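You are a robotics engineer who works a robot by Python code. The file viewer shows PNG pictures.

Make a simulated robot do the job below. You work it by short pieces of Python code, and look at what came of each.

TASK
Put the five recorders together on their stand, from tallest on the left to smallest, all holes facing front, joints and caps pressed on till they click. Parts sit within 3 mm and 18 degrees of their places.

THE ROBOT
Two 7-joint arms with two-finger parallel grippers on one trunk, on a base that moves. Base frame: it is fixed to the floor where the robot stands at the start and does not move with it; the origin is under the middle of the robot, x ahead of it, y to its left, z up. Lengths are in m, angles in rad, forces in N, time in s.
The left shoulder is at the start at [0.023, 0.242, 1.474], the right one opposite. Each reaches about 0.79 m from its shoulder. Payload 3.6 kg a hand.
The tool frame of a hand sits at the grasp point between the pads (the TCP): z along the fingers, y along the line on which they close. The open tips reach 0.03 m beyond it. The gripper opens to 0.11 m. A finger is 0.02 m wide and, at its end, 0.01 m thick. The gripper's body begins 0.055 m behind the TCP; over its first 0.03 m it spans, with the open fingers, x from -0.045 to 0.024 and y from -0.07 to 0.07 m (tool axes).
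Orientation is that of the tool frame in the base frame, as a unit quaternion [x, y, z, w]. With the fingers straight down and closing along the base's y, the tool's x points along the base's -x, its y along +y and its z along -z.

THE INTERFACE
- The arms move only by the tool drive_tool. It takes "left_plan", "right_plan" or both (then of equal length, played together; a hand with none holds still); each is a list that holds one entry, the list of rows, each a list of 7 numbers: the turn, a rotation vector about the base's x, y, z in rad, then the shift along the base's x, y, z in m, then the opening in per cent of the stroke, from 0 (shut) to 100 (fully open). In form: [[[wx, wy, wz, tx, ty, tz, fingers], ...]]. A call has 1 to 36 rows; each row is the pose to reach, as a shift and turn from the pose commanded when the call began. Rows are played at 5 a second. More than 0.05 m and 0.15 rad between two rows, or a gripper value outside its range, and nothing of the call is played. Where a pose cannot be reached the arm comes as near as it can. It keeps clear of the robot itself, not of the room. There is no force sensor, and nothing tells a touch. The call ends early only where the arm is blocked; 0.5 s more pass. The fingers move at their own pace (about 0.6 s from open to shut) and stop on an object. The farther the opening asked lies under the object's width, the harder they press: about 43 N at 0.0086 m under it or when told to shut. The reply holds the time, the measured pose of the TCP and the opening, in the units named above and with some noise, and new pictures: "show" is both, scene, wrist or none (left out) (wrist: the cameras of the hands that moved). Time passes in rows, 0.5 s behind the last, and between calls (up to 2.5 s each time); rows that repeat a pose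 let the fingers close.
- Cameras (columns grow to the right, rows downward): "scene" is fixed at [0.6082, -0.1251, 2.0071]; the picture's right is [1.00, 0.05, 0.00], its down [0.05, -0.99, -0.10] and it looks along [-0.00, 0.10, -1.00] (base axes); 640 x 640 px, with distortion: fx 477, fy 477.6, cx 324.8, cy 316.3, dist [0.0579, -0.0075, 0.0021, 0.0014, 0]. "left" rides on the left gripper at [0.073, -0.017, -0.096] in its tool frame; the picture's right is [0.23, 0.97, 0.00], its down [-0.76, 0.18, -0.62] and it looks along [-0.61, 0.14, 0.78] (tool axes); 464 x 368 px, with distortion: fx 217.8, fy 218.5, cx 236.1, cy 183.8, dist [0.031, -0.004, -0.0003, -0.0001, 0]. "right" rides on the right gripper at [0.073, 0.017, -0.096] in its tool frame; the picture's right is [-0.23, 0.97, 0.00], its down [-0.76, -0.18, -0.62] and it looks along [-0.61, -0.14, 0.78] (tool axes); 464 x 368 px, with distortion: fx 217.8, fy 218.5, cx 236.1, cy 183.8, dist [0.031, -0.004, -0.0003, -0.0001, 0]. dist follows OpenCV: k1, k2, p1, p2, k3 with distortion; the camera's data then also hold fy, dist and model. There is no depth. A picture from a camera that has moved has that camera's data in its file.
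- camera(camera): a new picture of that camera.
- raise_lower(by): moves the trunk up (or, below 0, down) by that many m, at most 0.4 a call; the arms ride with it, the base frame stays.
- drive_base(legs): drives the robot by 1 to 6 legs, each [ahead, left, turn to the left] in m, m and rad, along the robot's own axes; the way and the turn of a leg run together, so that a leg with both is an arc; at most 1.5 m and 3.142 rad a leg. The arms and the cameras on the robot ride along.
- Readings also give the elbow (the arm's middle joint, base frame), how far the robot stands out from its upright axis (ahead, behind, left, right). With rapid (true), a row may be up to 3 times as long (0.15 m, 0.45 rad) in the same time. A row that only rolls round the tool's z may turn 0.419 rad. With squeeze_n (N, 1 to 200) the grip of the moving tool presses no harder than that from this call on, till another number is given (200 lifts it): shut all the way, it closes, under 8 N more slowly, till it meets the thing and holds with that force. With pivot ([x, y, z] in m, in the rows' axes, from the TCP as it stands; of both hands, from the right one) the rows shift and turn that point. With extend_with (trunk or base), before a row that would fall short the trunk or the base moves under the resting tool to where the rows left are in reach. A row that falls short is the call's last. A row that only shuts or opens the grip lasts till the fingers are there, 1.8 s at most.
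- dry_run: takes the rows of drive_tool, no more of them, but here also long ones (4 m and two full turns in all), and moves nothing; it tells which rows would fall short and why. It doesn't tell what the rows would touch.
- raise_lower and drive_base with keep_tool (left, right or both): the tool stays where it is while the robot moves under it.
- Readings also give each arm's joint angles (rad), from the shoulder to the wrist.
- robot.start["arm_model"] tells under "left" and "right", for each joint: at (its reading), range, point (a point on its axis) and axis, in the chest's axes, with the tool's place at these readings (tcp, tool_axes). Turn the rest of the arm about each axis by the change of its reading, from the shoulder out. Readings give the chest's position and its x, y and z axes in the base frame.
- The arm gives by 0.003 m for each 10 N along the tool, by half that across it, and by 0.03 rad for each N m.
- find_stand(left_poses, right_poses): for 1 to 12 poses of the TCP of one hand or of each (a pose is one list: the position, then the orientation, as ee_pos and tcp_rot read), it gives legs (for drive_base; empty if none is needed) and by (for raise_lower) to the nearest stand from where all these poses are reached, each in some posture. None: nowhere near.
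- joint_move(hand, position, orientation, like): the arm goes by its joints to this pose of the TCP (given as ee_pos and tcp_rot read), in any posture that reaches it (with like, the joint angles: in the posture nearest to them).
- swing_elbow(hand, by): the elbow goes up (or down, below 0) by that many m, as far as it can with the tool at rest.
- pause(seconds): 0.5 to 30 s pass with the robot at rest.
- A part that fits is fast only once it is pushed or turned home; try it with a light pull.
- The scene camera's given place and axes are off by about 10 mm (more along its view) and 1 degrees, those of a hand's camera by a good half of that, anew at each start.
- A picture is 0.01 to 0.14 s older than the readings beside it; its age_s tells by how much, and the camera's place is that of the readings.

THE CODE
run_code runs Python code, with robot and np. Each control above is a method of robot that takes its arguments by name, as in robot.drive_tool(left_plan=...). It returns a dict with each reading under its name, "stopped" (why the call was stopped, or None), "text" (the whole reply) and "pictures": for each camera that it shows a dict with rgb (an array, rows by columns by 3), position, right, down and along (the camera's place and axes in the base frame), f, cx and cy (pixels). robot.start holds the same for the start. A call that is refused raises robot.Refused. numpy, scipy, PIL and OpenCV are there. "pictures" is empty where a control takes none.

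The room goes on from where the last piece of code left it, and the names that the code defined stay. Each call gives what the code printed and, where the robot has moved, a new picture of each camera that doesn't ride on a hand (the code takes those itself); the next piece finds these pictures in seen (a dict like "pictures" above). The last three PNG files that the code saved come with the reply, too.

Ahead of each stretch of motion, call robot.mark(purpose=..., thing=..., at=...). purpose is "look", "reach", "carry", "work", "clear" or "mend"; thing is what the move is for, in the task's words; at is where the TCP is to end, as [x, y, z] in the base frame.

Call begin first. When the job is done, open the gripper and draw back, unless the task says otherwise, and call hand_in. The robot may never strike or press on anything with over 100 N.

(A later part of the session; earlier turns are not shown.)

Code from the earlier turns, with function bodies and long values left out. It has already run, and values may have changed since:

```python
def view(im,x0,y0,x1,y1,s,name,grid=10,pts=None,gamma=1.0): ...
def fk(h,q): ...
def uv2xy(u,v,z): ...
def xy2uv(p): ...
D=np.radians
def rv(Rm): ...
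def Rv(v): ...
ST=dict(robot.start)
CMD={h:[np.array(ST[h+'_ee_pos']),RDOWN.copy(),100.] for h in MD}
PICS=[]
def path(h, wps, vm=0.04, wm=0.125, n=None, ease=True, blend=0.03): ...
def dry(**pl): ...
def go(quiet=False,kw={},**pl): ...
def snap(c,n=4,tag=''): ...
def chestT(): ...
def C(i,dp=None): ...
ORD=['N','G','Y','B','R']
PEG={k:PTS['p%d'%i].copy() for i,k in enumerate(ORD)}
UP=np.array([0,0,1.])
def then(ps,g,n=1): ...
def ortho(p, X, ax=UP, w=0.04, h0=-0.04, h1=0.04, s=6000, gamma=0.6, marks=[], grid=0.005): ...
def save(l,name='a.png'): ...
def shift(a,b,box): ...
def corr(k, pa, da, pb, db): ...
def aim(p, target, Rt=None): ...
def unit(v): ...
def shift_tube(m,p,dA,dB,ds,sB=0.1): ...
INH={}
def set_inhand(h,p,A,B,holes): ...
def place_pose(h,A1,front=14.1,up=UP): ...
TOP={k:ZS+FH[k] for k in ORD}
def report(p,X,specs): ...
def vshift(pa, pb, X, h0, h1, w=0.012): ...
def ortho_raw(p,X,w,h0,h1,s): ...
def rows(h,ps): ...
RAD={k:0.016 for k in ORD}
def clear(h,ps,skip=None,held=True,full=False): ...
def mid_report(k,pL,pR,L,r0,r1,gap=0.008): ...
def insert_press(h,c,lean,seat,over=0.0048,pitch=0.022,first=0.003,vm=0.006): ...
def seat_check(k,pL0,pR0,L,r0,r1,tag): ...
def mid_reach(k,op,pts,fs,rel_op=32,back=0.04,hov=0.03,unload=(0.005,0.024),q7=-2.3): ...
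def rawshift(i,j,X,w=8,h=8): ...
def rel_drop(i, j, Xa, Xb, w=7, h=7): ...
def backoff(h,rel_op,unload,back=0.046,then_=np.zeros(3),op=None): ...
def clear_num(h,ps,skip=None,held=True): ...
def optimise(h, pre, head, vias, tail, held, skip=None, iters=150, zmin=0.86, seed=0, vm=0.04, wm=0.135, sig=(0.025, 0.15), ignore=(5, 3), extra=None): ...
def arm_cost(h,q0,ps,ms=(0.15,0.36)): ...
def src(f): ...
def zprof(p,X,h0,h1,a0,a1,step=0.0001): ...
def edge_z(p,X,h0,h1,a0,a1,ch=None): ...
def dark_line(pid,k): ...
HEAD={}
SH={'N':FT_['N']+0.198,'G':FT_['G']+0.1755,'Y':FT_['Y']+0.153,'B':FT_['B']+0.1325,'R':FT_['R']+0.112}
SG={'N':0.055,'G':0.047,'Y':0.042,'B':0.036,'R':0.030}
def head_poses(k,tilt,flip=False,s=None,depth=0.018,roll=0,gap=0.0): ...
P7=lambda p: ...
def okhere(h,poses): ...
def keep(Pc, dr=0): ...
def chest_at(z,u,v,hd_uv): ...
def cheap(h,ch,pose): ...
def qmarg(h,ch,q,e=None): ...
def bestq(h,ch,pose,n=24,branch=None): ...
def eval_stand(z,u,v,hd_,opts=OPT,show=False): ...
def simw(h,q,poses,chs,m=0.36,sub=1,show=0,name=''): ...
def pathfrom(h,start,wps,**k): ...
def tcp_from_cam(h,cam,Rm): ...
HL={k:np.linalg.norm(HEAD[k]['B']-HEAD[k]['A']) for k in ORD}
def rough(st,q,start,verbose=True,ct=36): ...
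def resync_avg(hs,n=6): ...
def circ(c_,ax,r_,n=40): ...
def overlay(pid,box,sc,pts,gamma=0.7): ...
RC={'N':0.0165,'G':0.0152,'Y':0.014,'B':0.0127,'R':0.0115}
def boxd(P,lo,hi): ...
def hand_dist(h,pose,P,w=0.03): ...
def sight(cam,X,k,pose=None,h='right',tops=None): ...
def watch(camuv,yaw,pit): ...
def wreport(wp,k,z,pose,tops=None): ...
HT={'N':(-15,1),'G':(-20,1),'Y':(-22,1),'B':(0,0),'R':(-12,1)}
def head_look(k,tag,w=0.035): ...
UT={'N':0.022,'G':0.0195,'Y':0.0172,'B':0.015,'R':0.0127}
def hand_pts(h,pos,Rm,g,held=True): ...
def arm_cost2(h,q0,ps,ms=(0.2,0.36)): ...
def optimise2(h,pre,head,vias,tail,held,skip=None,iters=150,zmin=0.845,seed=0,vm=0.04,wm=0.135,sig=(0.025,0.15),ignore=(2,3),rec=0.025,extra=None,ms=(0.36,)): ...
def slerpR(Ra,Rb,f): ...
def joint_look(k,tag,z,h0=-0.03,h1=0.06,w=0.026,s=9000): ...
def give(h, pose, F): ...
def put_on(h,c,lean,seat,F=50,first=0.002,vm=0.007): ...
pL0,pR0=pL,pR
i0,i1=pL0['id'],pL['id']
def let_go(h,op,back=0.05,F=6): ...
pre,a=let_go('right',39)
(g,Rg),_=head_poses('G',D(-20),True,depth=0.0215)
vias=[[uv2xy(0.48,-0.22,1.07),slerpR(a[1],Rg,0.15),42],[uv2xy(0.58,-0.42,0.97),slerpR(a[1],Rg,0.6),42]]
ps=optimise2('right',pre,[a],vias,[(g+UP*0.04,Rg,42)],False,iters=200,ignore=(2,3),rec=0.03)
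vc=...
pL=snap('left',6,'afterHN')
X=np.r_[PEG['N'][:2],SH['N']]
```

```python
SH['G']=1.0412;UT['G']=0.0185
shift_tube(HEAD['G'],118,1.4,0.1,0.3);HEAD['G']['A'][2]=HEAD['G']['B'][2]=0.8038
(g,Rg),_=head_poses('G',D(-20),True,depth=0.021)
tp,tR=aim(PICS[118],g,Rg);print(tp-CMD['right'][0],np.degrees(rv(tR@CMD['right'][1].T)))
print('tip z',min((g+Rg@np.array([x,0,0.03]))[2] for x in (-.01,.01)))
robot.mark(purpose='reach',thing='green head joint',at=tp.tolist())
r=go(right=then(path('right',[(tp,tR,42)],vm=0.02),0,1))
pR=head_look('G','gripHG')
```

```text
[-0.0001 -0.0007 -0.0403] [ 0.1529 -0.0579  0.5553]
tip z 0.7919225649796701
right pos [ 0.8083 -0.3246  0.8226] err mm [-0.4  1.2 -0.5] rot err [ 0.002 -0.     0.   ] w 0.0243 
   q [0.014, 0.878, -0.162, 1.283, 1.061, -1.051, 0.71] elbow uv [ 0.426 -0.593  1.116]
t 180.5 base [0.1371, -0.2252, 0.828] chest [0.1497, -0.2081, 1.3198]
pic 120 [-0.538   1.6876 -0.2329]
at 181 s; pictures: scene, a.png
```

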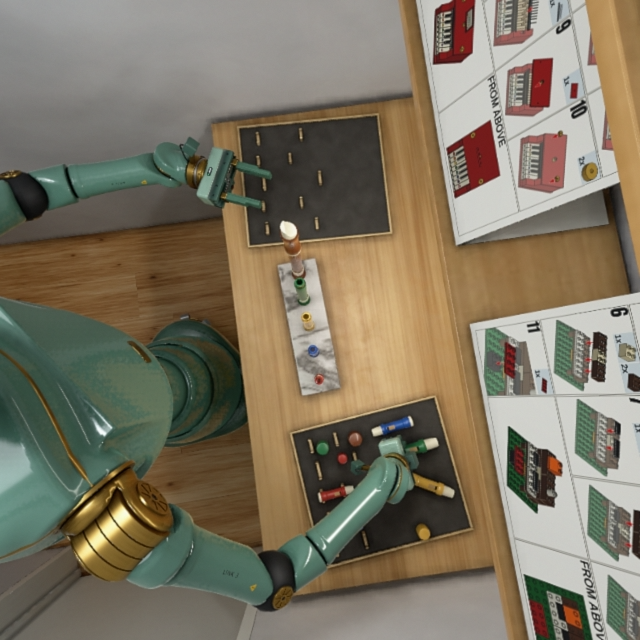

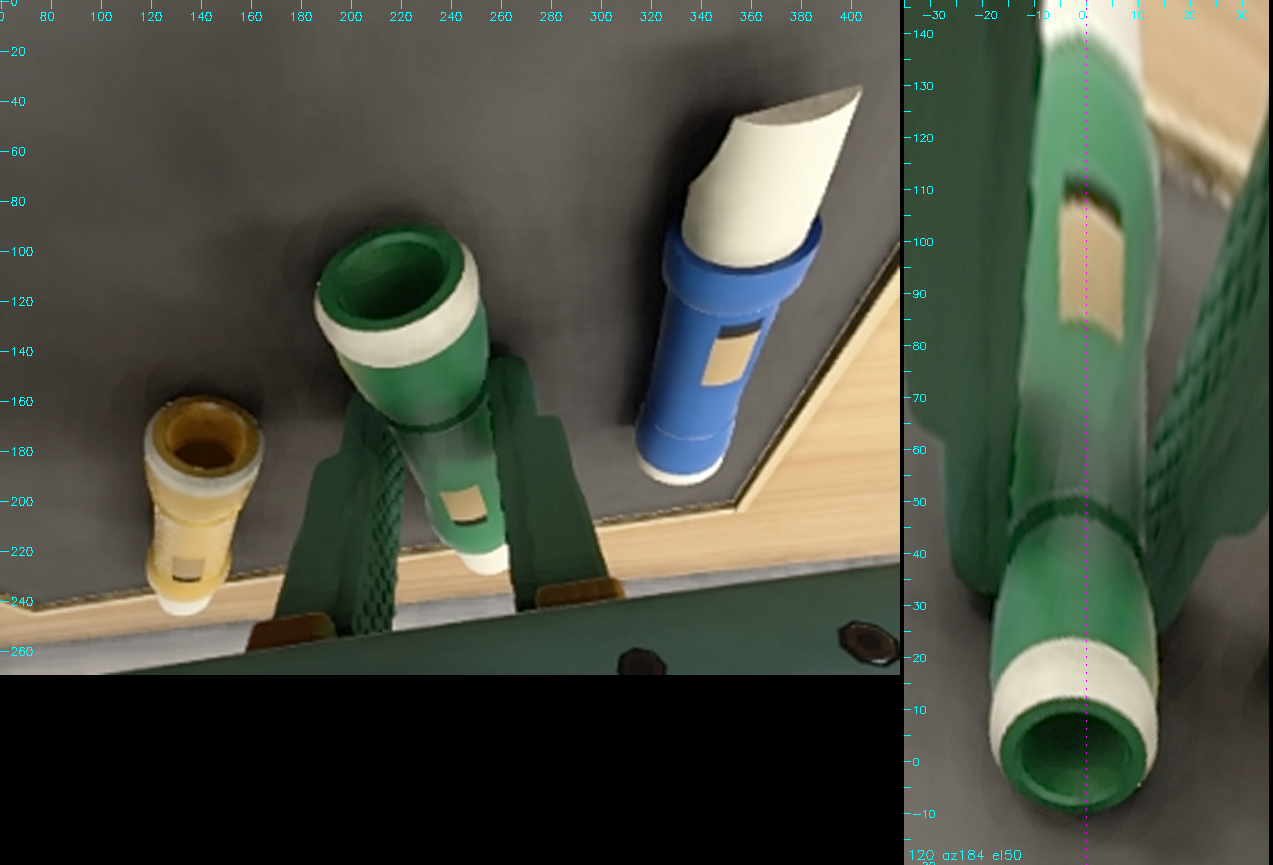

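```python
shift_tube(HEAD['G'],120,-2.3,-1.4,1.3)
set_inhand('right',pR,HEAD['G']['A'],HEAD['G']['B'],UP);INH['right']['r']=0.016
def hover_pose(k,gap=0.008,off=(0.0015,-0.0015)):
    d=uv2xy(off[0],off[1],0)-uv2xy(0,0,0)
    return place_pose('right',np.r_[PEG[k][:2],SH[k]+UT[k]+gap]+d)
k='G';g,Rg,_=CMD['right'];p1,R1=hover_pose(k,0.009);print(xy2uv(p1))
vias=[[uv2xy(0.62,-0.44,0.96),slerpR(Rg,R1,0.4),0],[uv2xy(0.505,-0.20,1.09),slerpR(Rg,R1,0.85),0]]
ps=optimise2('right',[],[(g+UP*0.045,Rg,0)],vias,[(p1+UP*0.022,R1,0),(p1,R1,0)],True,iters=250,ignore=(2,3),rec=0.022)
for x in ps:x[2]=0
clear('right',ps);Q,_=simw('right',ST['right_joint angles'],ps,chestT(),show=5);r=dry(right=ps)
```

```text
{'A': array([ 0.0421, -0.0003,  0.0057]), 'ax': array([-0.9392, -0.0075,  0.3434]), 'holes': array([-0.3434,  0.0067, -0.9392]), 'L': np.float64(0.13432029873623838)}
[ 0.526  -0.064   1.1063]
cost 2.95 -> 0.80
   m0.15 j 0.113 fold 0.039 reach 0.146 keep 0.075 wall 0.065 tab 0.125 sing 0.198 err 0.000 dq 0.21 q [ 0.28  0.09 -0.91  1.68 -1.13 -1.75  1.96]
   m0.36 j 0.113 fold 0.039 reach 0.146 keep 0.075 wall 0.065 tab 0.125 sing 0.198 err 0.000 dq 0.21 q [ 0.28  0.09 -0.91  1.68 -1.13 -1.75  1.96]
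  vias [[0.704, -0.416, 0.918], [0.578, -0.211, 1.08]]
rows 17 low z [0.805, 0.837, 0.859, 0.881, 0.899, 0.918, 0.938, 0.957, 0.972, 0.978, 0.986, 0.991, 0.99, 0.989, 0.99, 0.982, 0.969] 
  recorders mm [180, 172, 146, 115, 83, 57, 37, 39, 31, 40, 32, 38, 26, 33, 15, 12, 0] 
  wall 0.224@0 other hand 0.119@16 umax 0.82
    0 [-0.02  0.92 -0.14  1.35  1.09 -1.09  0.76] elb [ 0.43 -0.6   1.12]
    5 [-0.23  0.85 -0.07  2.1   0.53 -1.4   1.42] elb [ 0.38 -0.62  1.11]
   10 [-0.04  0.46 -0.56  2.27 -0.48 -1.65  1.6 ] elb [ 0.34 -0.51  1.03]
   15 [ 0.29  0.09 -0.91  1.72 -1.12 -1.74  1.91] elb [ 0.35 -0.36  1.02]
   16 [ 0.28  0.09 -0.91  1.68 -1.13 -1.75  1.96] elb [ 0.34 -0.36  1.02]
dry: every row is in reach
at 181 s; pictures: scene
```

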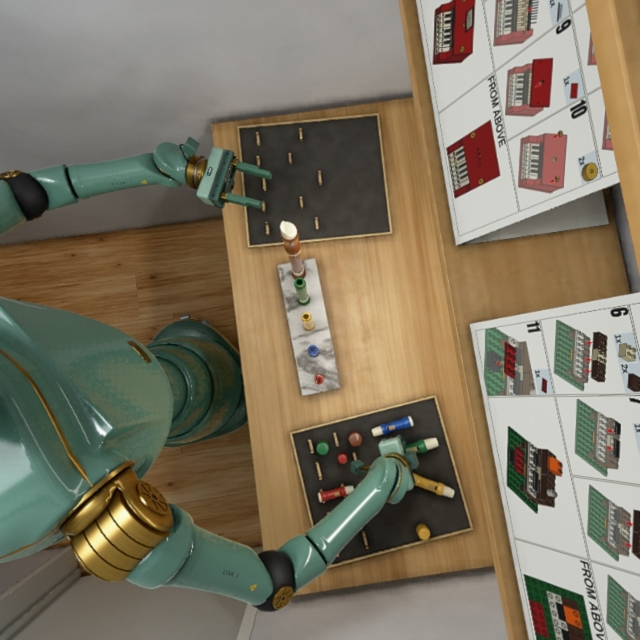

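```python
def rec_pts():
    P=[];R_=[];K=[]
    for k in ORD:
        zs=np.r_[np.arange(TOP[k]-0.004,0.83,-0.015)]
        for z in zs: P.append([*PEG[k][:2],z]);R_.append(RAD[k]);K.append(k)
    return np.array(P),np.array(R_),np.array(K)
def dense(start,ps,n=2):
    out=[];prev=start
    for x in ps:
        for f in np.arange(1,n+1)/n: out.append([prev[0]+(x[0]-prev[0])*f,slerpR(prev[1],x[1],f),prev[2]+(x[2]-prev[2])*f])
        prev=x
    return out
def segd(P,a,b):
    t=np.clip((P-a)@(b-a)/((b-a)@(b-a)),0,1);return np.linalg.norm(P-(a+t[:,None]*(b-a)),axis=1)
def clear2(h,ps,held=True,n=2,skip=None):
    P,R_,K=rec_pts();out=[];who=[]
    if skip: m_=K!=skip;P,R_,K=P[m_],R_[m_],K[m_]
    for x in dense(CMD[h],ps,n):
        I=INH.get(h) if held else None
        d=hand_dist(h,x,P,w=max(x[2]*0.0011,2*I['r']-0.004 if I else 0.0))-R_
        if I:
            A=x[0]+x[1]@I['A'];ax=x[1]@I['ax'];L=P-A;s=L@ax;rr=np.linalg.norm(L-s[:,None]*ax,axis=1)
            d=np.minimum(d,np.hypot(np.maximum(0,rr-I['r']-R_),np.maximum(0,np.maximum(-s,s-I['L'])-0.004)))
        out.append(d.min());who.append(K[d.argmin()])
    out=np.array(out).reshape(-1,n);return out.min(1),[who[i*n+j] for i,j in enumerate(out.argmin(1))]
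def show2(h,ps,held=True):
    d,w=clear2(h,ps,held,3);print(' '.join('%s%d'%(b,a*1e3) for a,b in zip(d,w)))
    Q,_=simw(h,ST[h+'_joint angles'],ps,chestT());c_,C_=chestT();P,R_,K=rec_pts();fa=[]
    for q in Q:
        Pj=fk(h,q)[2];fa.append((segd(P,C_@Pj[3]+c_,C_@Pj[5]+c_)-R_-0.055).min())
    print('forearm min %.3f'%min(fa))
TOP['G']=SH['G']+UT['G']
show2('right',ps)
```

```text
R179 R172 R144 R113 R81 R54 R36 R32 B28 B27 B35 Y39 Y30 G31 G19 N20 G8
forearm min 0.105
at 181 s; pictures: none, as the robot has not moved
```

```python
robot.mark(purpose='carry',thing='green head joint',at=p1.tolist())
r=go(right=ps)
pL,pR,X=joint_look('G','overHG',SH['G'])
def head_report(k,pL,pR,X,rb,rt,rc,gap):
    z0=UT[k]*1e3+gap
    report(pL,X,[('body',-22,-8,rb),('tenon',4,UT[k]*1e3-4,rt),('collar',z0+2,z0+5,rc),('bulb',z0+10,z0+18,rc-0.5),('upper',z0+65*rc/15.2,z0+80*rc/15.2,rc*0.84)])
    report(pR,X,[('tenon',7,UT[k]*1e3-2,rt*1.04),('collar',z0+4,z0+8,rc*1.05)])
head_report('G',pL,pR,X,11.6,9.2,15.2,7)
```

```text
right pos [0.5295 0.0364 1.1058] err mm [ 0.8  0.7 -0.5] rot err [-0.002 -0.001 -0.001] w 0.0243 
   q [0.278, 0.082, -0.894, 1.672, -1.15, -1.728, 1.951] elbow uv [ 0.337 -0.367  1.017]
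t 184.5 base [0.1371, -0.2252, 0.828] chest [0.1496, -0.2077, 1.3198]
pics L 121 R 122 err [ 1.433   0.9153 -0.4956]
pic 121 body:[0.48, 11.46] tenon:[0.37, 9.31] collar:[-0.26, 13.96] bulb:[-0.4, 14.35] upper:[-0.78, 12.41]
pic 122 tenon:[0.09, 9.67] collar:[0.55, 15.26]
at 185 s; pictures: scene, a.png
```

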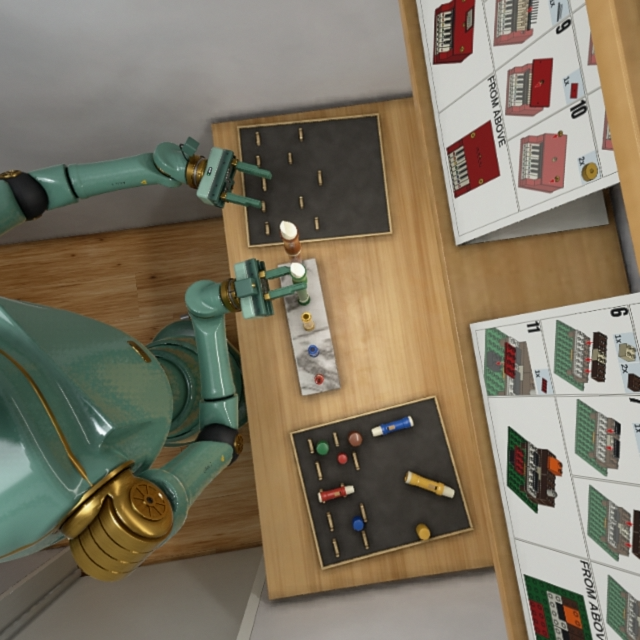

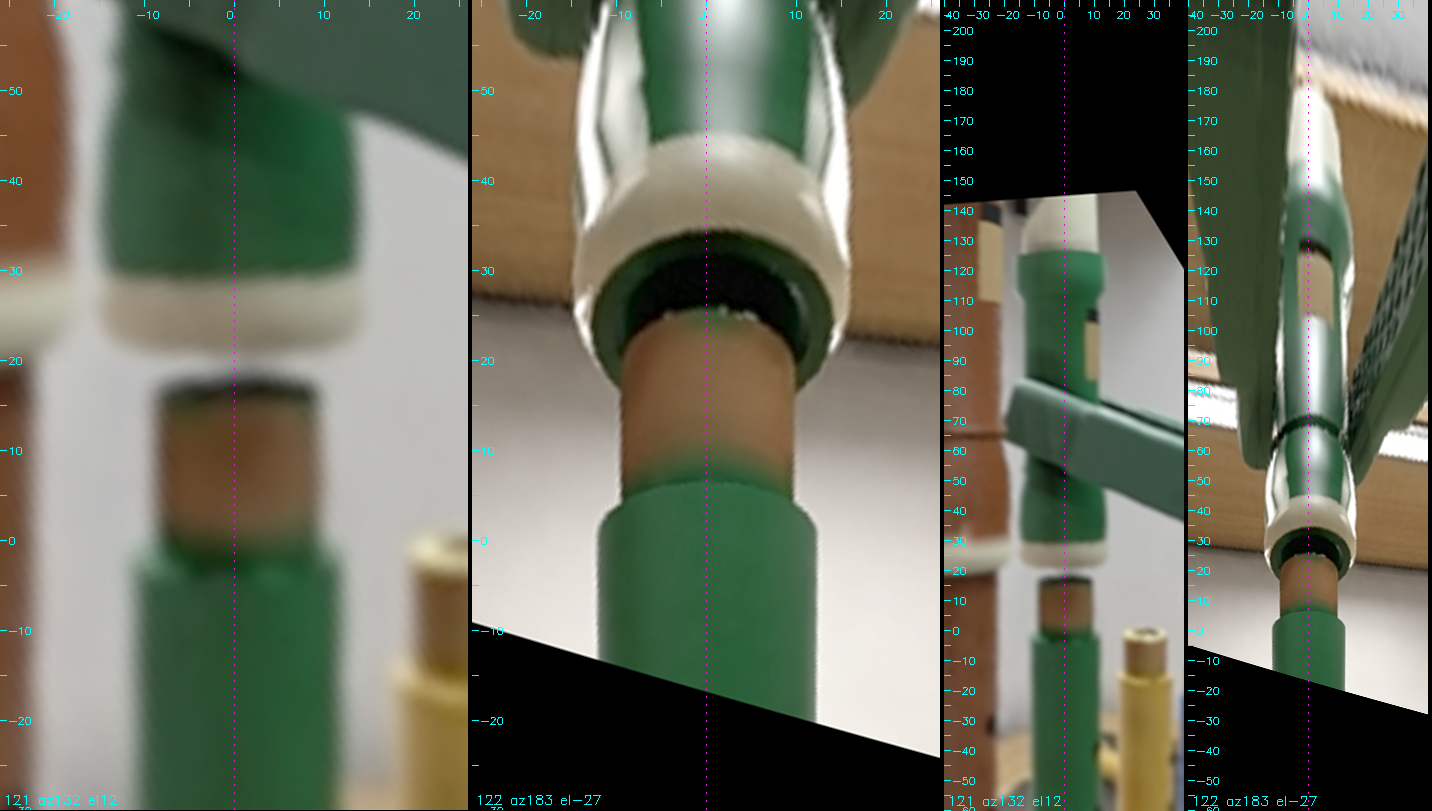

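```python
c=corr('G',pR,-0.6,pL,0.72);lean=corr('G',pR,0.0,pL,-0.6)/0.1;print(c*1e3,lean)
ps=put_on('right',c,lean,0.0233,F=50);print(len(ps),(ps[-1][0]-HOME[0])*1e3,rv(ps[-1][1]@HOME[1].T))
robot.mark(purpose='work',thing='green head joint',at=HOME[0].tolist())
pL0,pR0=pL,pR
r=go(right=ps)
pL,pR,X=joint_look('G','setHG',SH['G'])
def head_check(k,pL0,pR0,pL,pR,X,rb,rc,z0,ref):
    i0,i1=pL0['id'],pL['id'];s_=rc/16.6
    report(pL,X,[('body',-22,-8,rb),('bulb',12*s_,22*s_,rc-0.5),('upper',68*s_,85*s_,rc*0.84)])
    print('in hand',shift(pR0['rgb'],pR['rgb'],(195,125,255,225)))
    print('rim',edge_z(i0,X,z0-3,z0+3,-rc+2,-rc+4),edge_z(i0,X,z0-3,z0+3,rc-4,rc-2),'shoulder',edge_z(i0,X,-4,3,-rb+0.6,-rb+1.4),edge_z(i0,X,-4,3,rb-1.2,rb-0.4))
    print('collar top before',edge_z(i0,X,z0+4,z0+12,-rc+3,-rc+8),'after',edge_z(i1,X,2.5,11,-rc+4,-rc+9))
    print('camera shift',[vshift(i0,i1,np.r_[PEG[j][:2],SH[j]],-0.02,0.025,w=0.011) for j in ref])
    save([view(pR0['rgb'],170,65,270,155,7,None,gamma=0.6),view(pR['rgb'],170,65,270,155,7,None,gamma=0.6)],'b.png')
head_check('G',pL0,pR0,pL,pR,X,11.5,14.8,22,'NY')
```

```text
[-1.4255  0.5162  0.    ] [0.0076 0.0005 0.    ]
8 [-2.3811 -0.6234 -8.4208] [-0.0066  0.0289  0.    ]
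right pos [0.5251 0.0359 1.0818] err mm [0.5 0.3 7.4] rot err [ 0.009 -0.026 -0.005] w 0.0243 
   q [0.255, 0.058, -0.887, 1.581, -1.19, -1.74, 2.047] elbow uv [ 0.33  -0.364  1.015]
t 186.3 base [0.1371, -0.2252, 0.828] chest [0.1471, -0.2102, 1.3209]
pics L 123 R 124 err [ 0.2874 -0.0348  8.1179]
pic 123 body:[2.79, 11.52] bulb:[2.82, 14.36] upper:[1.19, 10.78]
in hand (array([-0.0614,  0.0234]), 0.9734437987933479)
rim 21.46 21.6 shoulder -1.9 -1.39
collar top before 28.99 after 4.08
camera shift [(0.99, -0.45), (1.46, -0.77)]
at 186 s; pictures: scene, a.png, b.png
```

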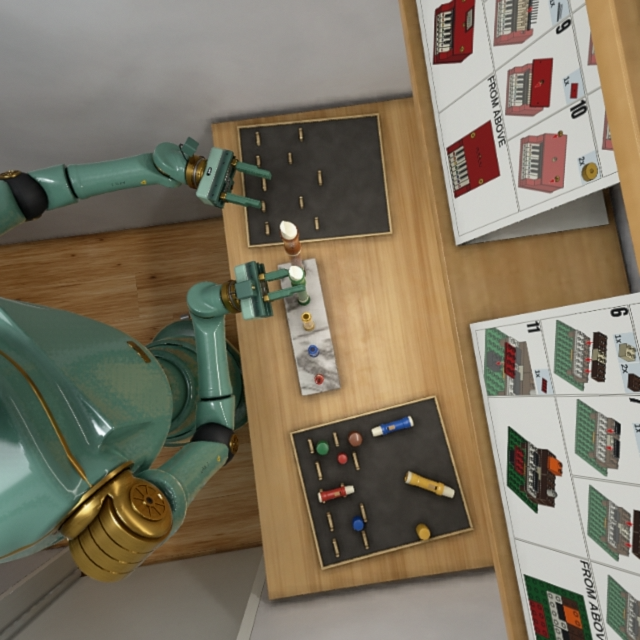

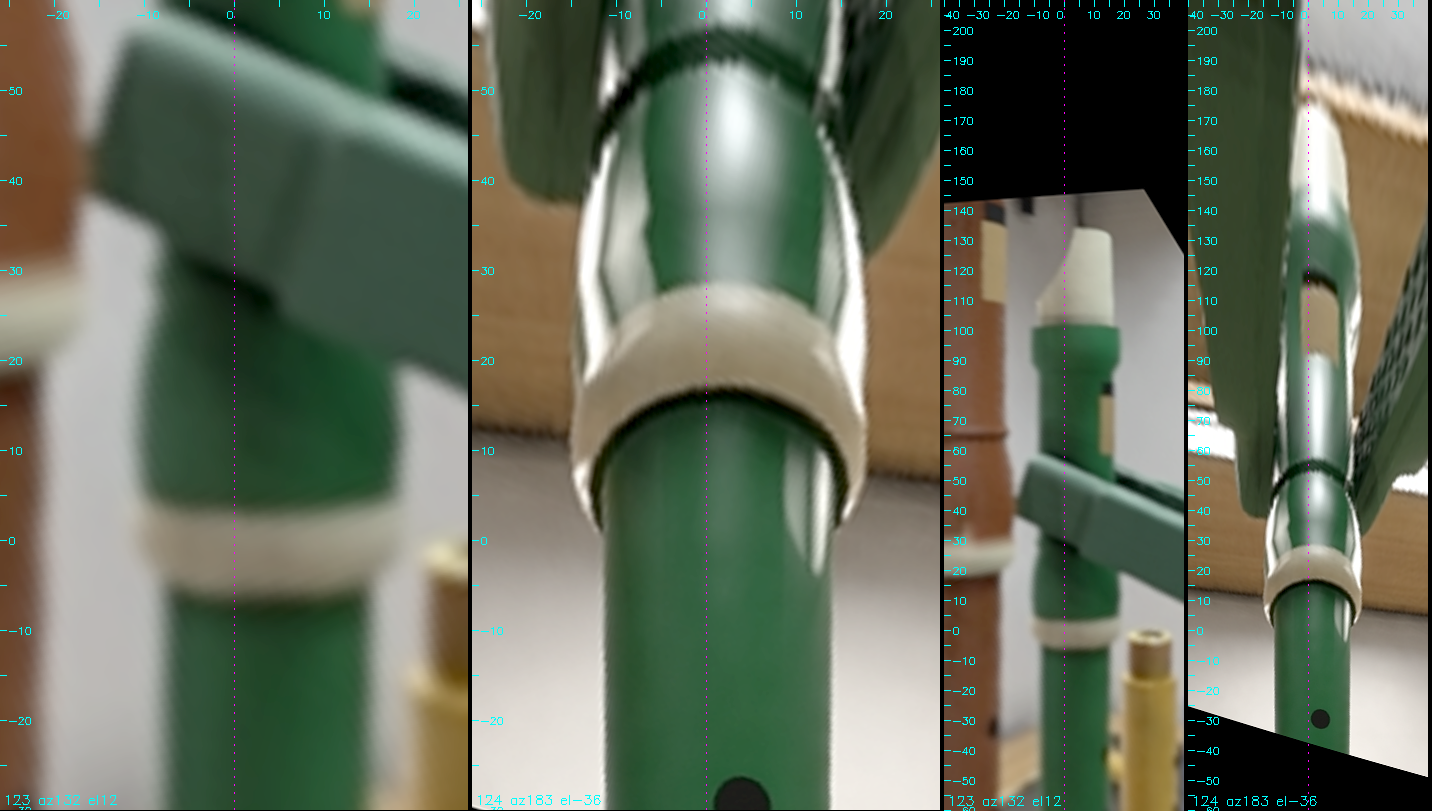

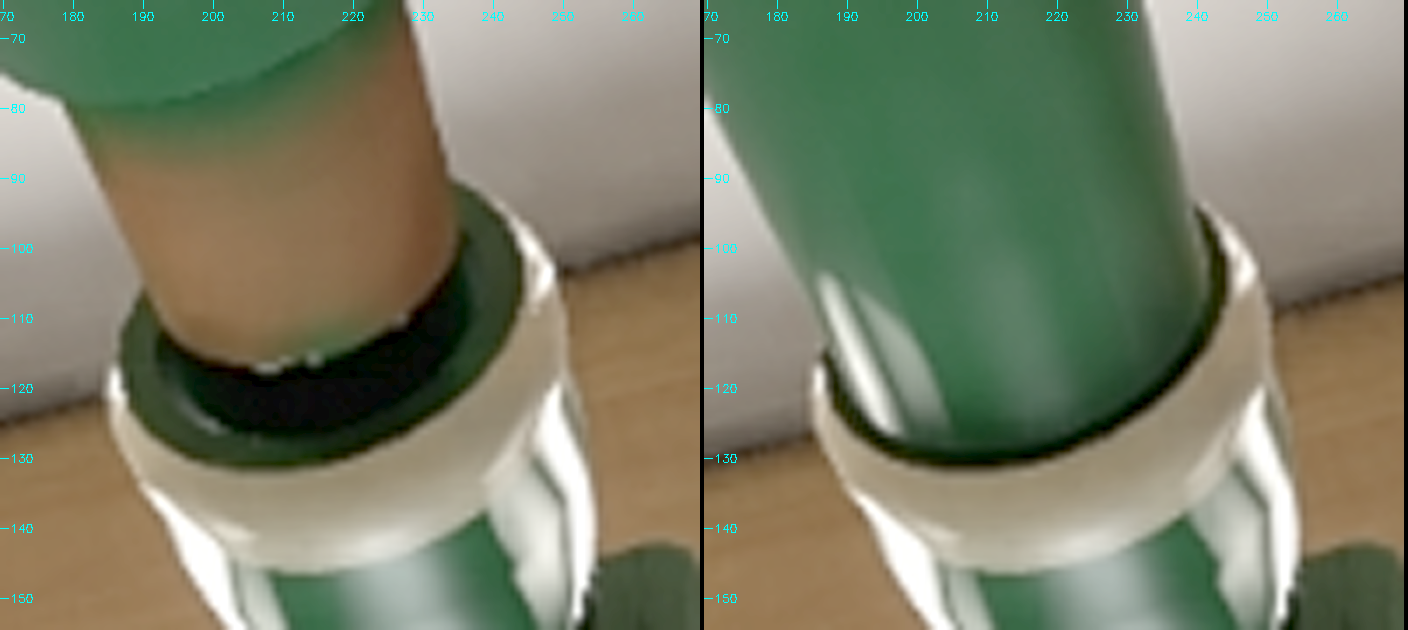

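```python
LAT=0.5
def give(h,pose,F):
    p0,R0,g=pose;I=INH[h];r_=R0@(I['A']-I['ax']*(I['A']@I['ax']));f=-UP*F
    dp=R0@(np.array([0.15,0.15,0.3])*1e-3*(R0.T@f));dp[:2]*=LAT;dw=0.03*np.cross(r_,f)
    return [p0+dp,Rv(dw)@R0,g]
HOME[0][2]-=0.0005
pre,a=let_go('right',37);INH_last=INH['right'];INH['right']=None
TOP['G']=SH['G']+HL['G'];RAD['G']=0.0155
XY=np.r_[PEG['Y'][:2],SH['Y']]
ims=[ortho(C(121),np.r_[PEG[k][:2],SH[k]],w=0.016,h0=-0.02,h1=0.025,s=8000) for k in 'YBR']
ims+=[ortho(C(118),HEAD[k]['A'],HEAD[k]['B']-HEAD[k]['A'],w=0.025,h0=-0.02,h1=HL[k]+0.01,s=5000) for k in 'YB']
save(ims)
wY=watch((0.345,0.11,1.05),-25,-8);tops=dict(TOP)
for k in 'YBR':
    (g,Rg),(p,Rp)=head_poses(k,D(HT[k][0]),bool(HT[k][1]),gap=0.02)
    wreport(wY,k,SH[k]+0.01,(p,Rp),tops);tops[k]=SH[k]+HL[k]
psL=path('left',[wY]);Q,_=simw('left',ST['left_joint angles'],psL,chestT(),name='L')
```

```text
Y range 0.31 dir -48 el -6 px [[307, 138], [319, 108], [349, 30]] sight (np.float64(0.026), np.float64(0.01)) hands 0.080 rec 0.073
B range 0.37 dir -55 el -9 px [[330, 155], [341, 131], [370, 70]] sight (np.float64(0.023), np.float64(0.027)) hands 0.147 rec 0.073
R range 0.43 dir -60 el -12 px [[347, 169], [358, 148], [384, 99]] sight (np.float64(0.019), np.float64(0.015)) hands 0.214 rec 0.073
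L j 0.158 fold 0.311 reach 0.137 keep 0.192 wall 0.164 tab 0.248 sing 0.080 err 0.000 q [ 0.31  0.44 -0.78  1.48 -0.59  0.62 -2.38] elb [-0.02  0.12  1.04]
at 186 s; pictures: a.png
```

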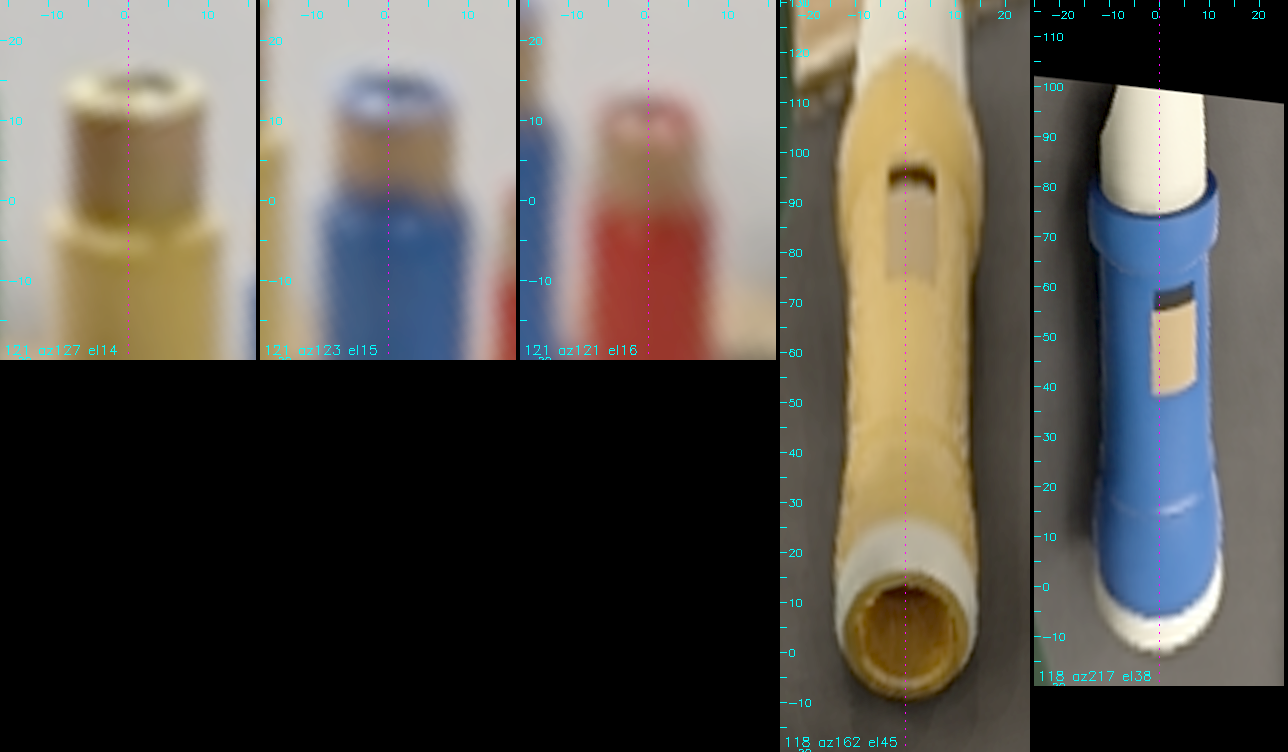

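```python
SH.update(Y=1.0115,B=0.985,R=0.957);UT.update(Y=0.0158,B=0.014,R=0.0118)
for k in 'YBR': TOP[k]=SH[k]+UT[k]
shift_tube(HEAD['Y'],118,0,1.0,3.0);HEAD['Y']['A'][2]=HEAD['Y']['B'][2]=0.8025;SG['Y']=0.0415
(g,Rg),_=head_poses('Y',D(-22),True,depth=0.022)
def ex_rec(held,rec=0.028,ign=(4,2)):
    def f(ps):
        d,_=clear2('right',ps,held,1);return 100*max(0,rec-d[ign[0]:len(d)-ign[1]].min())
    return f
vias=[[uv2xy(0.455,-0.2,1.02),slerpR(a[1],Rg,0.15),40],[uv2xy(0.56,-0.43,0.94),slerpR(a[1],Rg,0.6),40]]
ps=optimise2('right',pre,[a],vias,[(g+UP*0.04,Rg,40)],False,iters=200,ignore=(2,3),rec=0.02,extra=ex_rec(False,0.028,(6,1)))
show2('right',ps,False);Q,_=simw('right',ST['right_joint angles'],ps,chestT(),show=6)
wY=watch((0.353,0.11,1.05),-25,-8)
psL=[list(CMD['left'])]*6+path('left',[wY],n=10);psL+= [psL[-1]]*(len(ps)-3-len(psL))
print(min(hand_dist('right',x,hand_pts('left',*y,held=False)[0]).min() for x,y in zip(ps[3:],psL)));clear('left',psL,held=False)
r=dry(right=ps,left=[list(CMD['left'])]*3+psL)
```

```text
cost 3.94 -> 0.90
   m0.15 j 0.095 fold 0.021 reach 0.112 keep 0.033 wall 0.055 tab 0.118 sing 0.253 err 0.000 dq 0.24 q [ 0.09  0.78  0.13  1.18  0.88 -1.36  1.21]
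   m0.36 j 0.095 fold 0.021 reach 0.112 keep 0.033 wall 0.055 tab 0.118 sing 0.253 err 0.000 dq 0.24 q [ 0.09  0.78  0.13  1.18  0.88 -1.36  1.21]
  vias [[0.485, -0.32, 1.02], [0.587, -0.422, 0.972]]
G-15 G-8 G4 G4 G6 G18 G24 Y25 Y35 B34 B47 R40 R41 R54 R61 R64 R77 R93 R101 R114 R137 R166 R189
forearm min 0.121
    0 [ 0.26  0.06 -0.89  1.58 -1.19 -1.73  2.04] elb [ 0.33 -0.36  1.02]
    6 [-0.01  0.15 -0.87  1.84 -1.15 -1.82  2.04] elb [ 0.28 -0.44  1.01]
   12 [-0.48  0.45 -0.4   2.33 -0.58 -1.77  1.97] elb [ 0.24 -0.59  1.06]
   18 [-0.3   0.64  0.21  1.91  0.54 -1.58  1.58] elb [ 0.33 -0.6   1.08]
   22 [ 0.09  0.78  0.13  1.18  0.88 -1.36  1.21] elb [ 0.43 -0.57  1.1 ]
0.1181114084542472
rows 20 low z [0.955, 0.955, 0.955, 0.955, 0.955, 0.955, 0.953, 0.947, 0.941, 0.936, 0.93, 0.924, 0.918, 0.912, 0.907, 0.905, 0.905, 0.905, 0.905, 0.905] 
  recorders mm [99, 99, 99, 99, 99, 99, 95, 87, 79, 73, 69, 66, 65, 66, 68, 68, 68, 68, 68, 68] 
  wall 0.152@0 other hand 0.024@15 umax 0.52
dry: every row is in reach
at 186 s; pictures: scene
```

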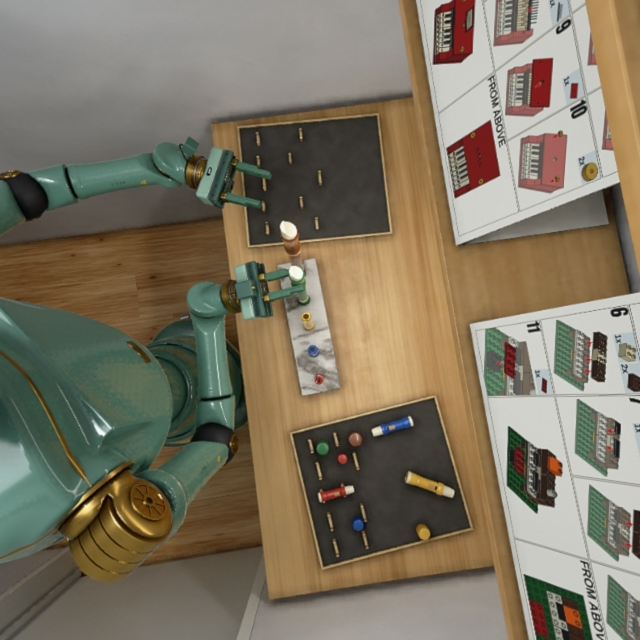

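```python
robot.mark(purpose='clear',thing='green head joint',at=a[0].tolist())
r=go(right=ps[:2])
robot.mark(purpose='reach',thing='yellow head joint',at=g.tolist())
r=go(right=ps[3:],left=psL)
pR=head_look('Y','preHY');pL=snap('left',6,'afterHG');X=np.r_[PEG['G'][:2],SH['G']]
report(pL,X,[('body',-42,-28,11.3),('body',-22,-8,11.5),('bulb',12,20,14.3),('upper',40,55,12.4),('top',92,100,14.3)])
save([view(pL['rgb'],200,0,464,300,2.5,None,grid=40,gamma=0.7),ortho(C(pL),np.r_[PEG['Y'][:2],SH['Y']],w=0.025,h0=-0.03,h1=0.04,s=8000)],'b.png')
```

```text
right pos [0.5264 0.0364 1.0805] err mm [-0.4  0.2 -0.8] rot err [-0.005 -0.002  0.004] w 0.0403 
   q [0.257, 0.068, -0.89, 1.588, -1.187, -1.731, 2.037] elbow uv [ 0.332 -0.37   1.018]
t 187.0 base [0.1371, -0.2252, 0.828] chest [0.1485, -0.208, 1.3196]
right pos [ 0.8585 -0.3907  0.861 ] err mm [ 0.8  0.6 -1.9] rot err [0.001 0.002 0.005] w 0.0433 
   q [0.079, 0.78, 0.138, 1.196, 0.878, -1.358, 1.213] elbow uv [ 0.428 -0.574  1.1  ]
left pos [0.4233 0.1319 0.9908] err mm [-0.6  0.1 -0.5] rot err [-0.001 -0.    -0.001] w 0.0548 
   q [0.321, 0.422, -0.778, 1.475, -0.607, 0.614, -2.361] elbow uv [-0.011  0.117  1.04 ]
t 191.3 base [0.1371, -0.2252, 0.828] chest [0.1488, -0.2081, 1.3195]
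pic 125 [ 0.073   0.204  -1.9573]
pic 126 body:[0.99, 11.45] body:[1.06, 11.61] bulb:[1.13, 14.61] upper:[0.92, 12.41] top:[1.28, 14.0]
at 191 s; pictures: scene, a.png, b.png
```

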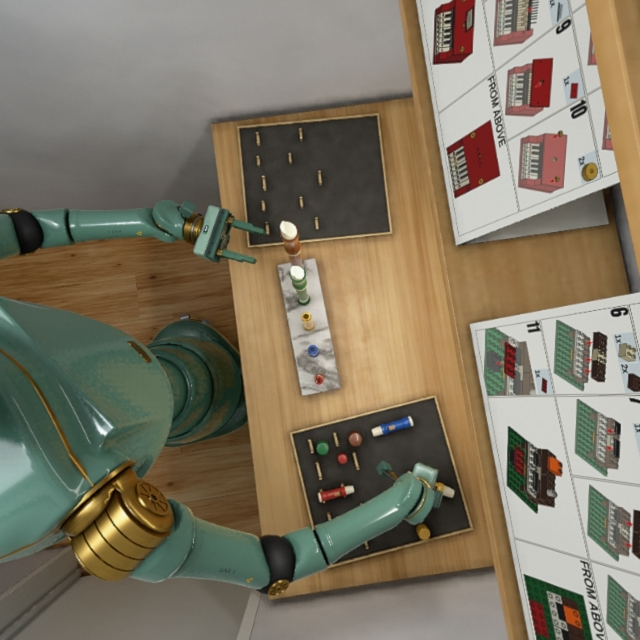

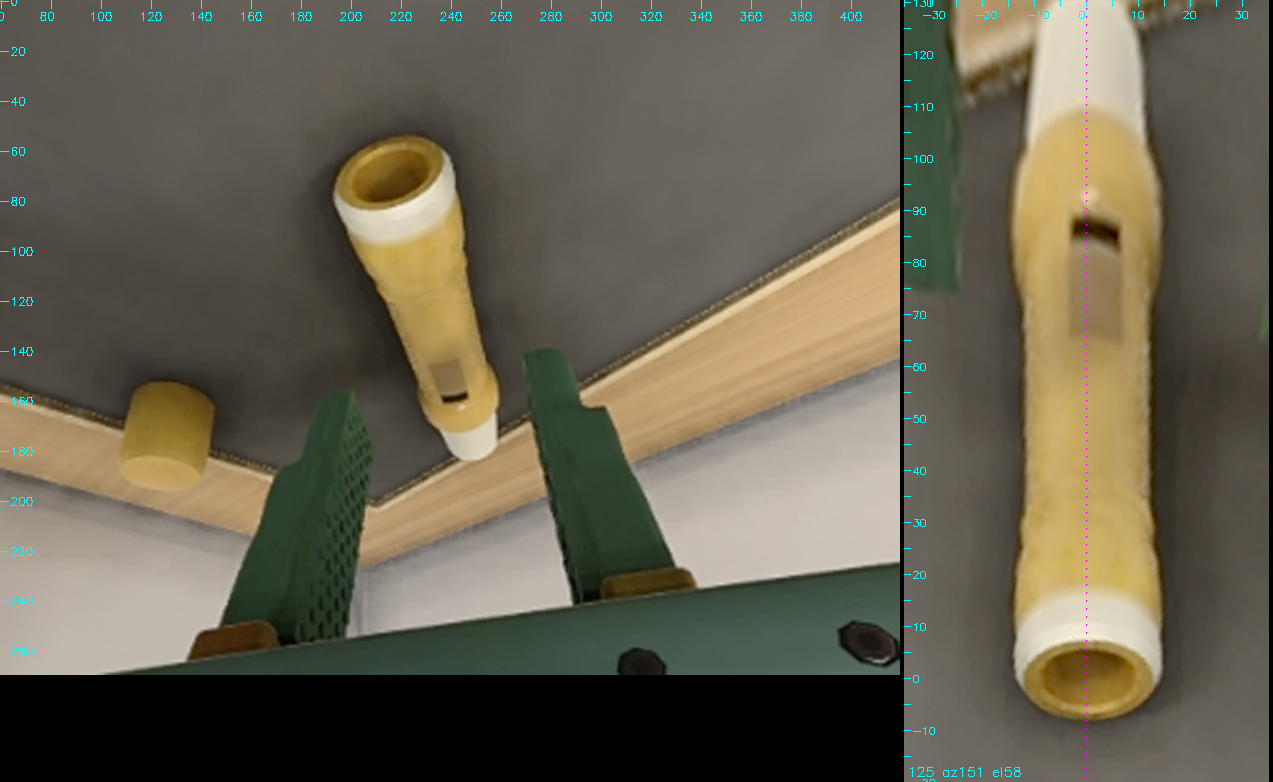

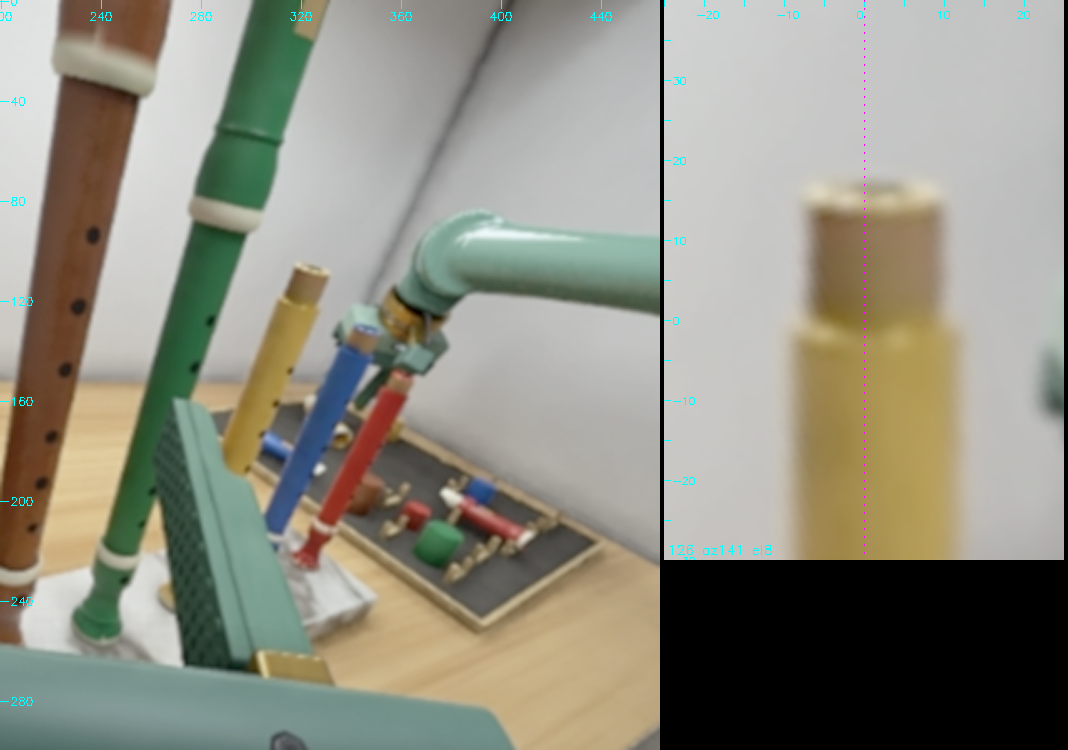

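```python
shift_tube(HEAD['Y'],125,0.35,0.3,-0.3)
(g,Rg),_=head_poses('Y',D(-22),True,depth=0.022)
tp,tR=aim(PICS[125],g,Rg);print(tp-CMD['right'][0],np.degrees(rv(tR@CMD['right'][1].T)))
print('tip z',min((g+Rg@np.array([x,0,0.03]))[2] for x in (-.01,.01)))
robot.mark(purpose='reach',thing='yellow head joint',at=tp.tolist())
r=go(right=then(path('right',[(tp,tR,40)],vm=0.02),0,1))
pR=head_look('Y','gripHY')
```

```text
[-0.0008  0.0001 -0.038 ] [-0.0322 -0.0465 -0.2696]
tip z 0.7913824188256577
right pos [ 0.8571 -0.3908  0.8228] err mm [ 0.2  0.4 -2.1] rot err [0.001 0.001 0.001] w 0.0221 
   q [0.141, 0.738, 0.084, 1.042, 0.803, -1.22, 1.147] elbow uv [ 0.434 -0.555  1.096]
t 193.2 base [0.1371, -0.2252, 0.828] chest [0.1488, -0.2082, 1.3195]
pic 127 [ 0.1095 -0.1384 -1.3903]
at 193 s; pictures: scene, a.png
```

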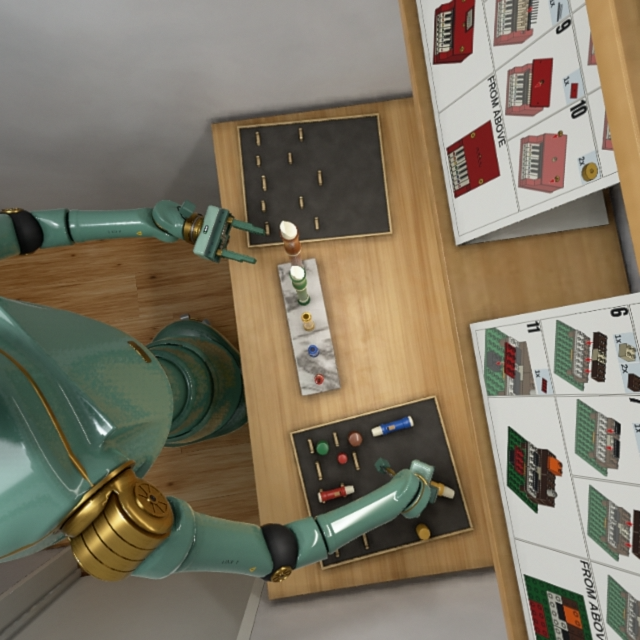

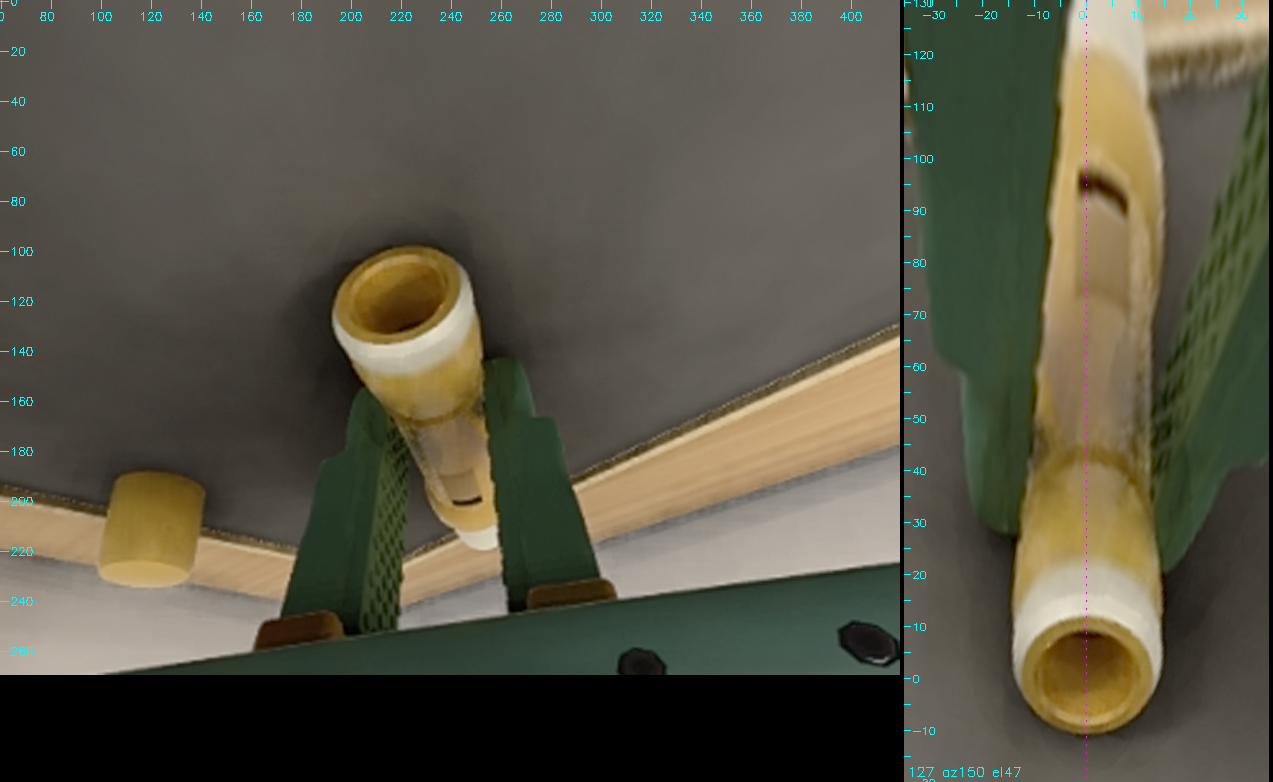

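```python
shift_tube(HEAD['Y'],127,0.3,0.7,0.6)
set_inhand('right',pR,HEAD['Y']['A'],HEAD['Y']['B'],UP);INH['right']['r']=0.0145
k='Y';g,Rg,_=CMD['right'];p1,R1=hover_pose(k,0.0095,off=(0.0008,-0.0012));print(xy2uv(p1))
vias=[[uv2xy(0.70,-0.45,0.92),slerpR(Rg,R1,0.35),0],[uv2xy(0.56,-0.25,1.06),slerpR(Rg,R1,0.85),0]]
ps=optimise2('right',[],[(g+UP*0.04,Rg,0)],vias,[(p1+UP*0.02,R1,0),(p1,R1,0)],True,iters=220,ignore=(2,3),rec=0.015,extra=ex_rec(True,0.027,(2,4)))
for x in ps:x[2]=0
show2('right',ps);print('low',np.round(clear_num('right',ps)[:5,0],3));Q,_=simw('right',ST['right_joint angles'],ps,chestT(),show=6);r=dry(right=ps)
print('hands',min(hand_dist('right',x,hand_pts('left',*CMD['left'],held=False)[0]).min() for x in ps))
```

```text
{'A': array([ 0.0382, -0.0003,  0.0073]), 'ax': array([-0.9278, -0.0007,  0.3731]), 'holes': array([-0.3731, -0.0015, -0.9278]), 'L': np.float64(0.12038168480508962)}
[ 0.5284 -0.1314  1.0695]
cost 2.19 -> 0.82
   m0.15 j 0.175 fold 0.031 reach 0.100 keep 0.059 wall 0.092 tab 0.126 sing 0.248 err 0.000 dq 0.22 q [ 0.18  0.27 -0.93  1.76 -1.11 -1.84  2.13]
   m0.36 j 0.175 fold 0.031 reach 0.100 keep 0.059 wall 0.092 tab 0.126 sing 0.248 err 0.000 dq 0.22 q [ 0.18  0.27 -0.93  1.76 -1.11 -1.84  2.13]
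  vias [[0.703, -0.476, 0.905], [0.541, -0.272, 1.053]]
R197 R182 R145 R109 R79 R58 R43 R31 R31 R37 R28 R28 B27 B26 Y26 Y20 Y21 Y9
forearm min 0.097
low [0.807 0.834 0.848 0.862 0.878]
    0 [ 0.11  0.76  0.11  1.12  0.84 -1.29  1.19] elb [ 0.43 -0.56  1.1 ]
    6 [-0.28  0.55  0.04  2.14  0.29 -1.69  1.82] elb [ 0.32 -0.58  1.06]
   12 [-0.12  0.36 -0.66  2.21 -0.74 -1.85  2.03] elb [ 0.3  -0.5   1.02]
   17 [ 0.18  0.27 -0.93  1.76 -1.11 -1.84  2.13] elb [ 0.35 -0.43  1.02]
dry: every row is in reach
hands 0.08024557236462508
at 193 s; pictures: scene
```

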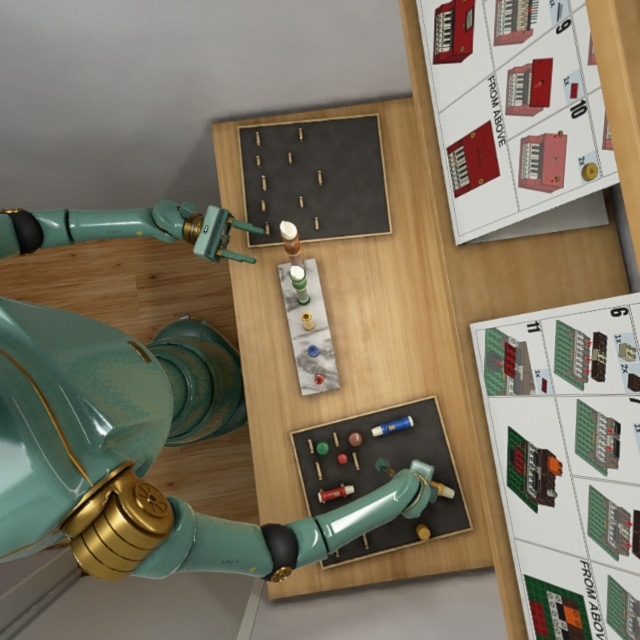

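```python
robot.mark(purpose='carry',thing='yellow head joint',at=p1.tolist())
r=go(right=ps)
pL,pR,X=joint_look('Y','overHY',SH['Y'])
head_report('Y',pL,pR,X,10.4,8.3,13.3,7)
```

```text
right pos [ 0.5437 -0.0292  1.0696] err mm [0.1 0.9 0.1] rot err [-0.003 -0.    -0.003] w 0.0221 
   q [0.176, 0.267, -0.923, 1.747, -1.119, -1.831, 2.129] elbow uv [ 0.347 -0.431  1.018]
t 197.2 base [0.1371, -0.2252, 0.828] chest [0.1489, -0.2093, 1.3199]
pics L 128 R 129 err [0.1748 0.9493 0.2139]
pic 128 body:[1.34, 10.32] tenon:[1.29, 8.4] collar:[-0.38, 12.86] bulb:[-0.57, 12.97] upper:[-0.24, 10.95]
pic 129 tenon:[0.25, 8.99] collar:[-0.54, 14.06]
at 197 s; pictures: scene, a.png
```

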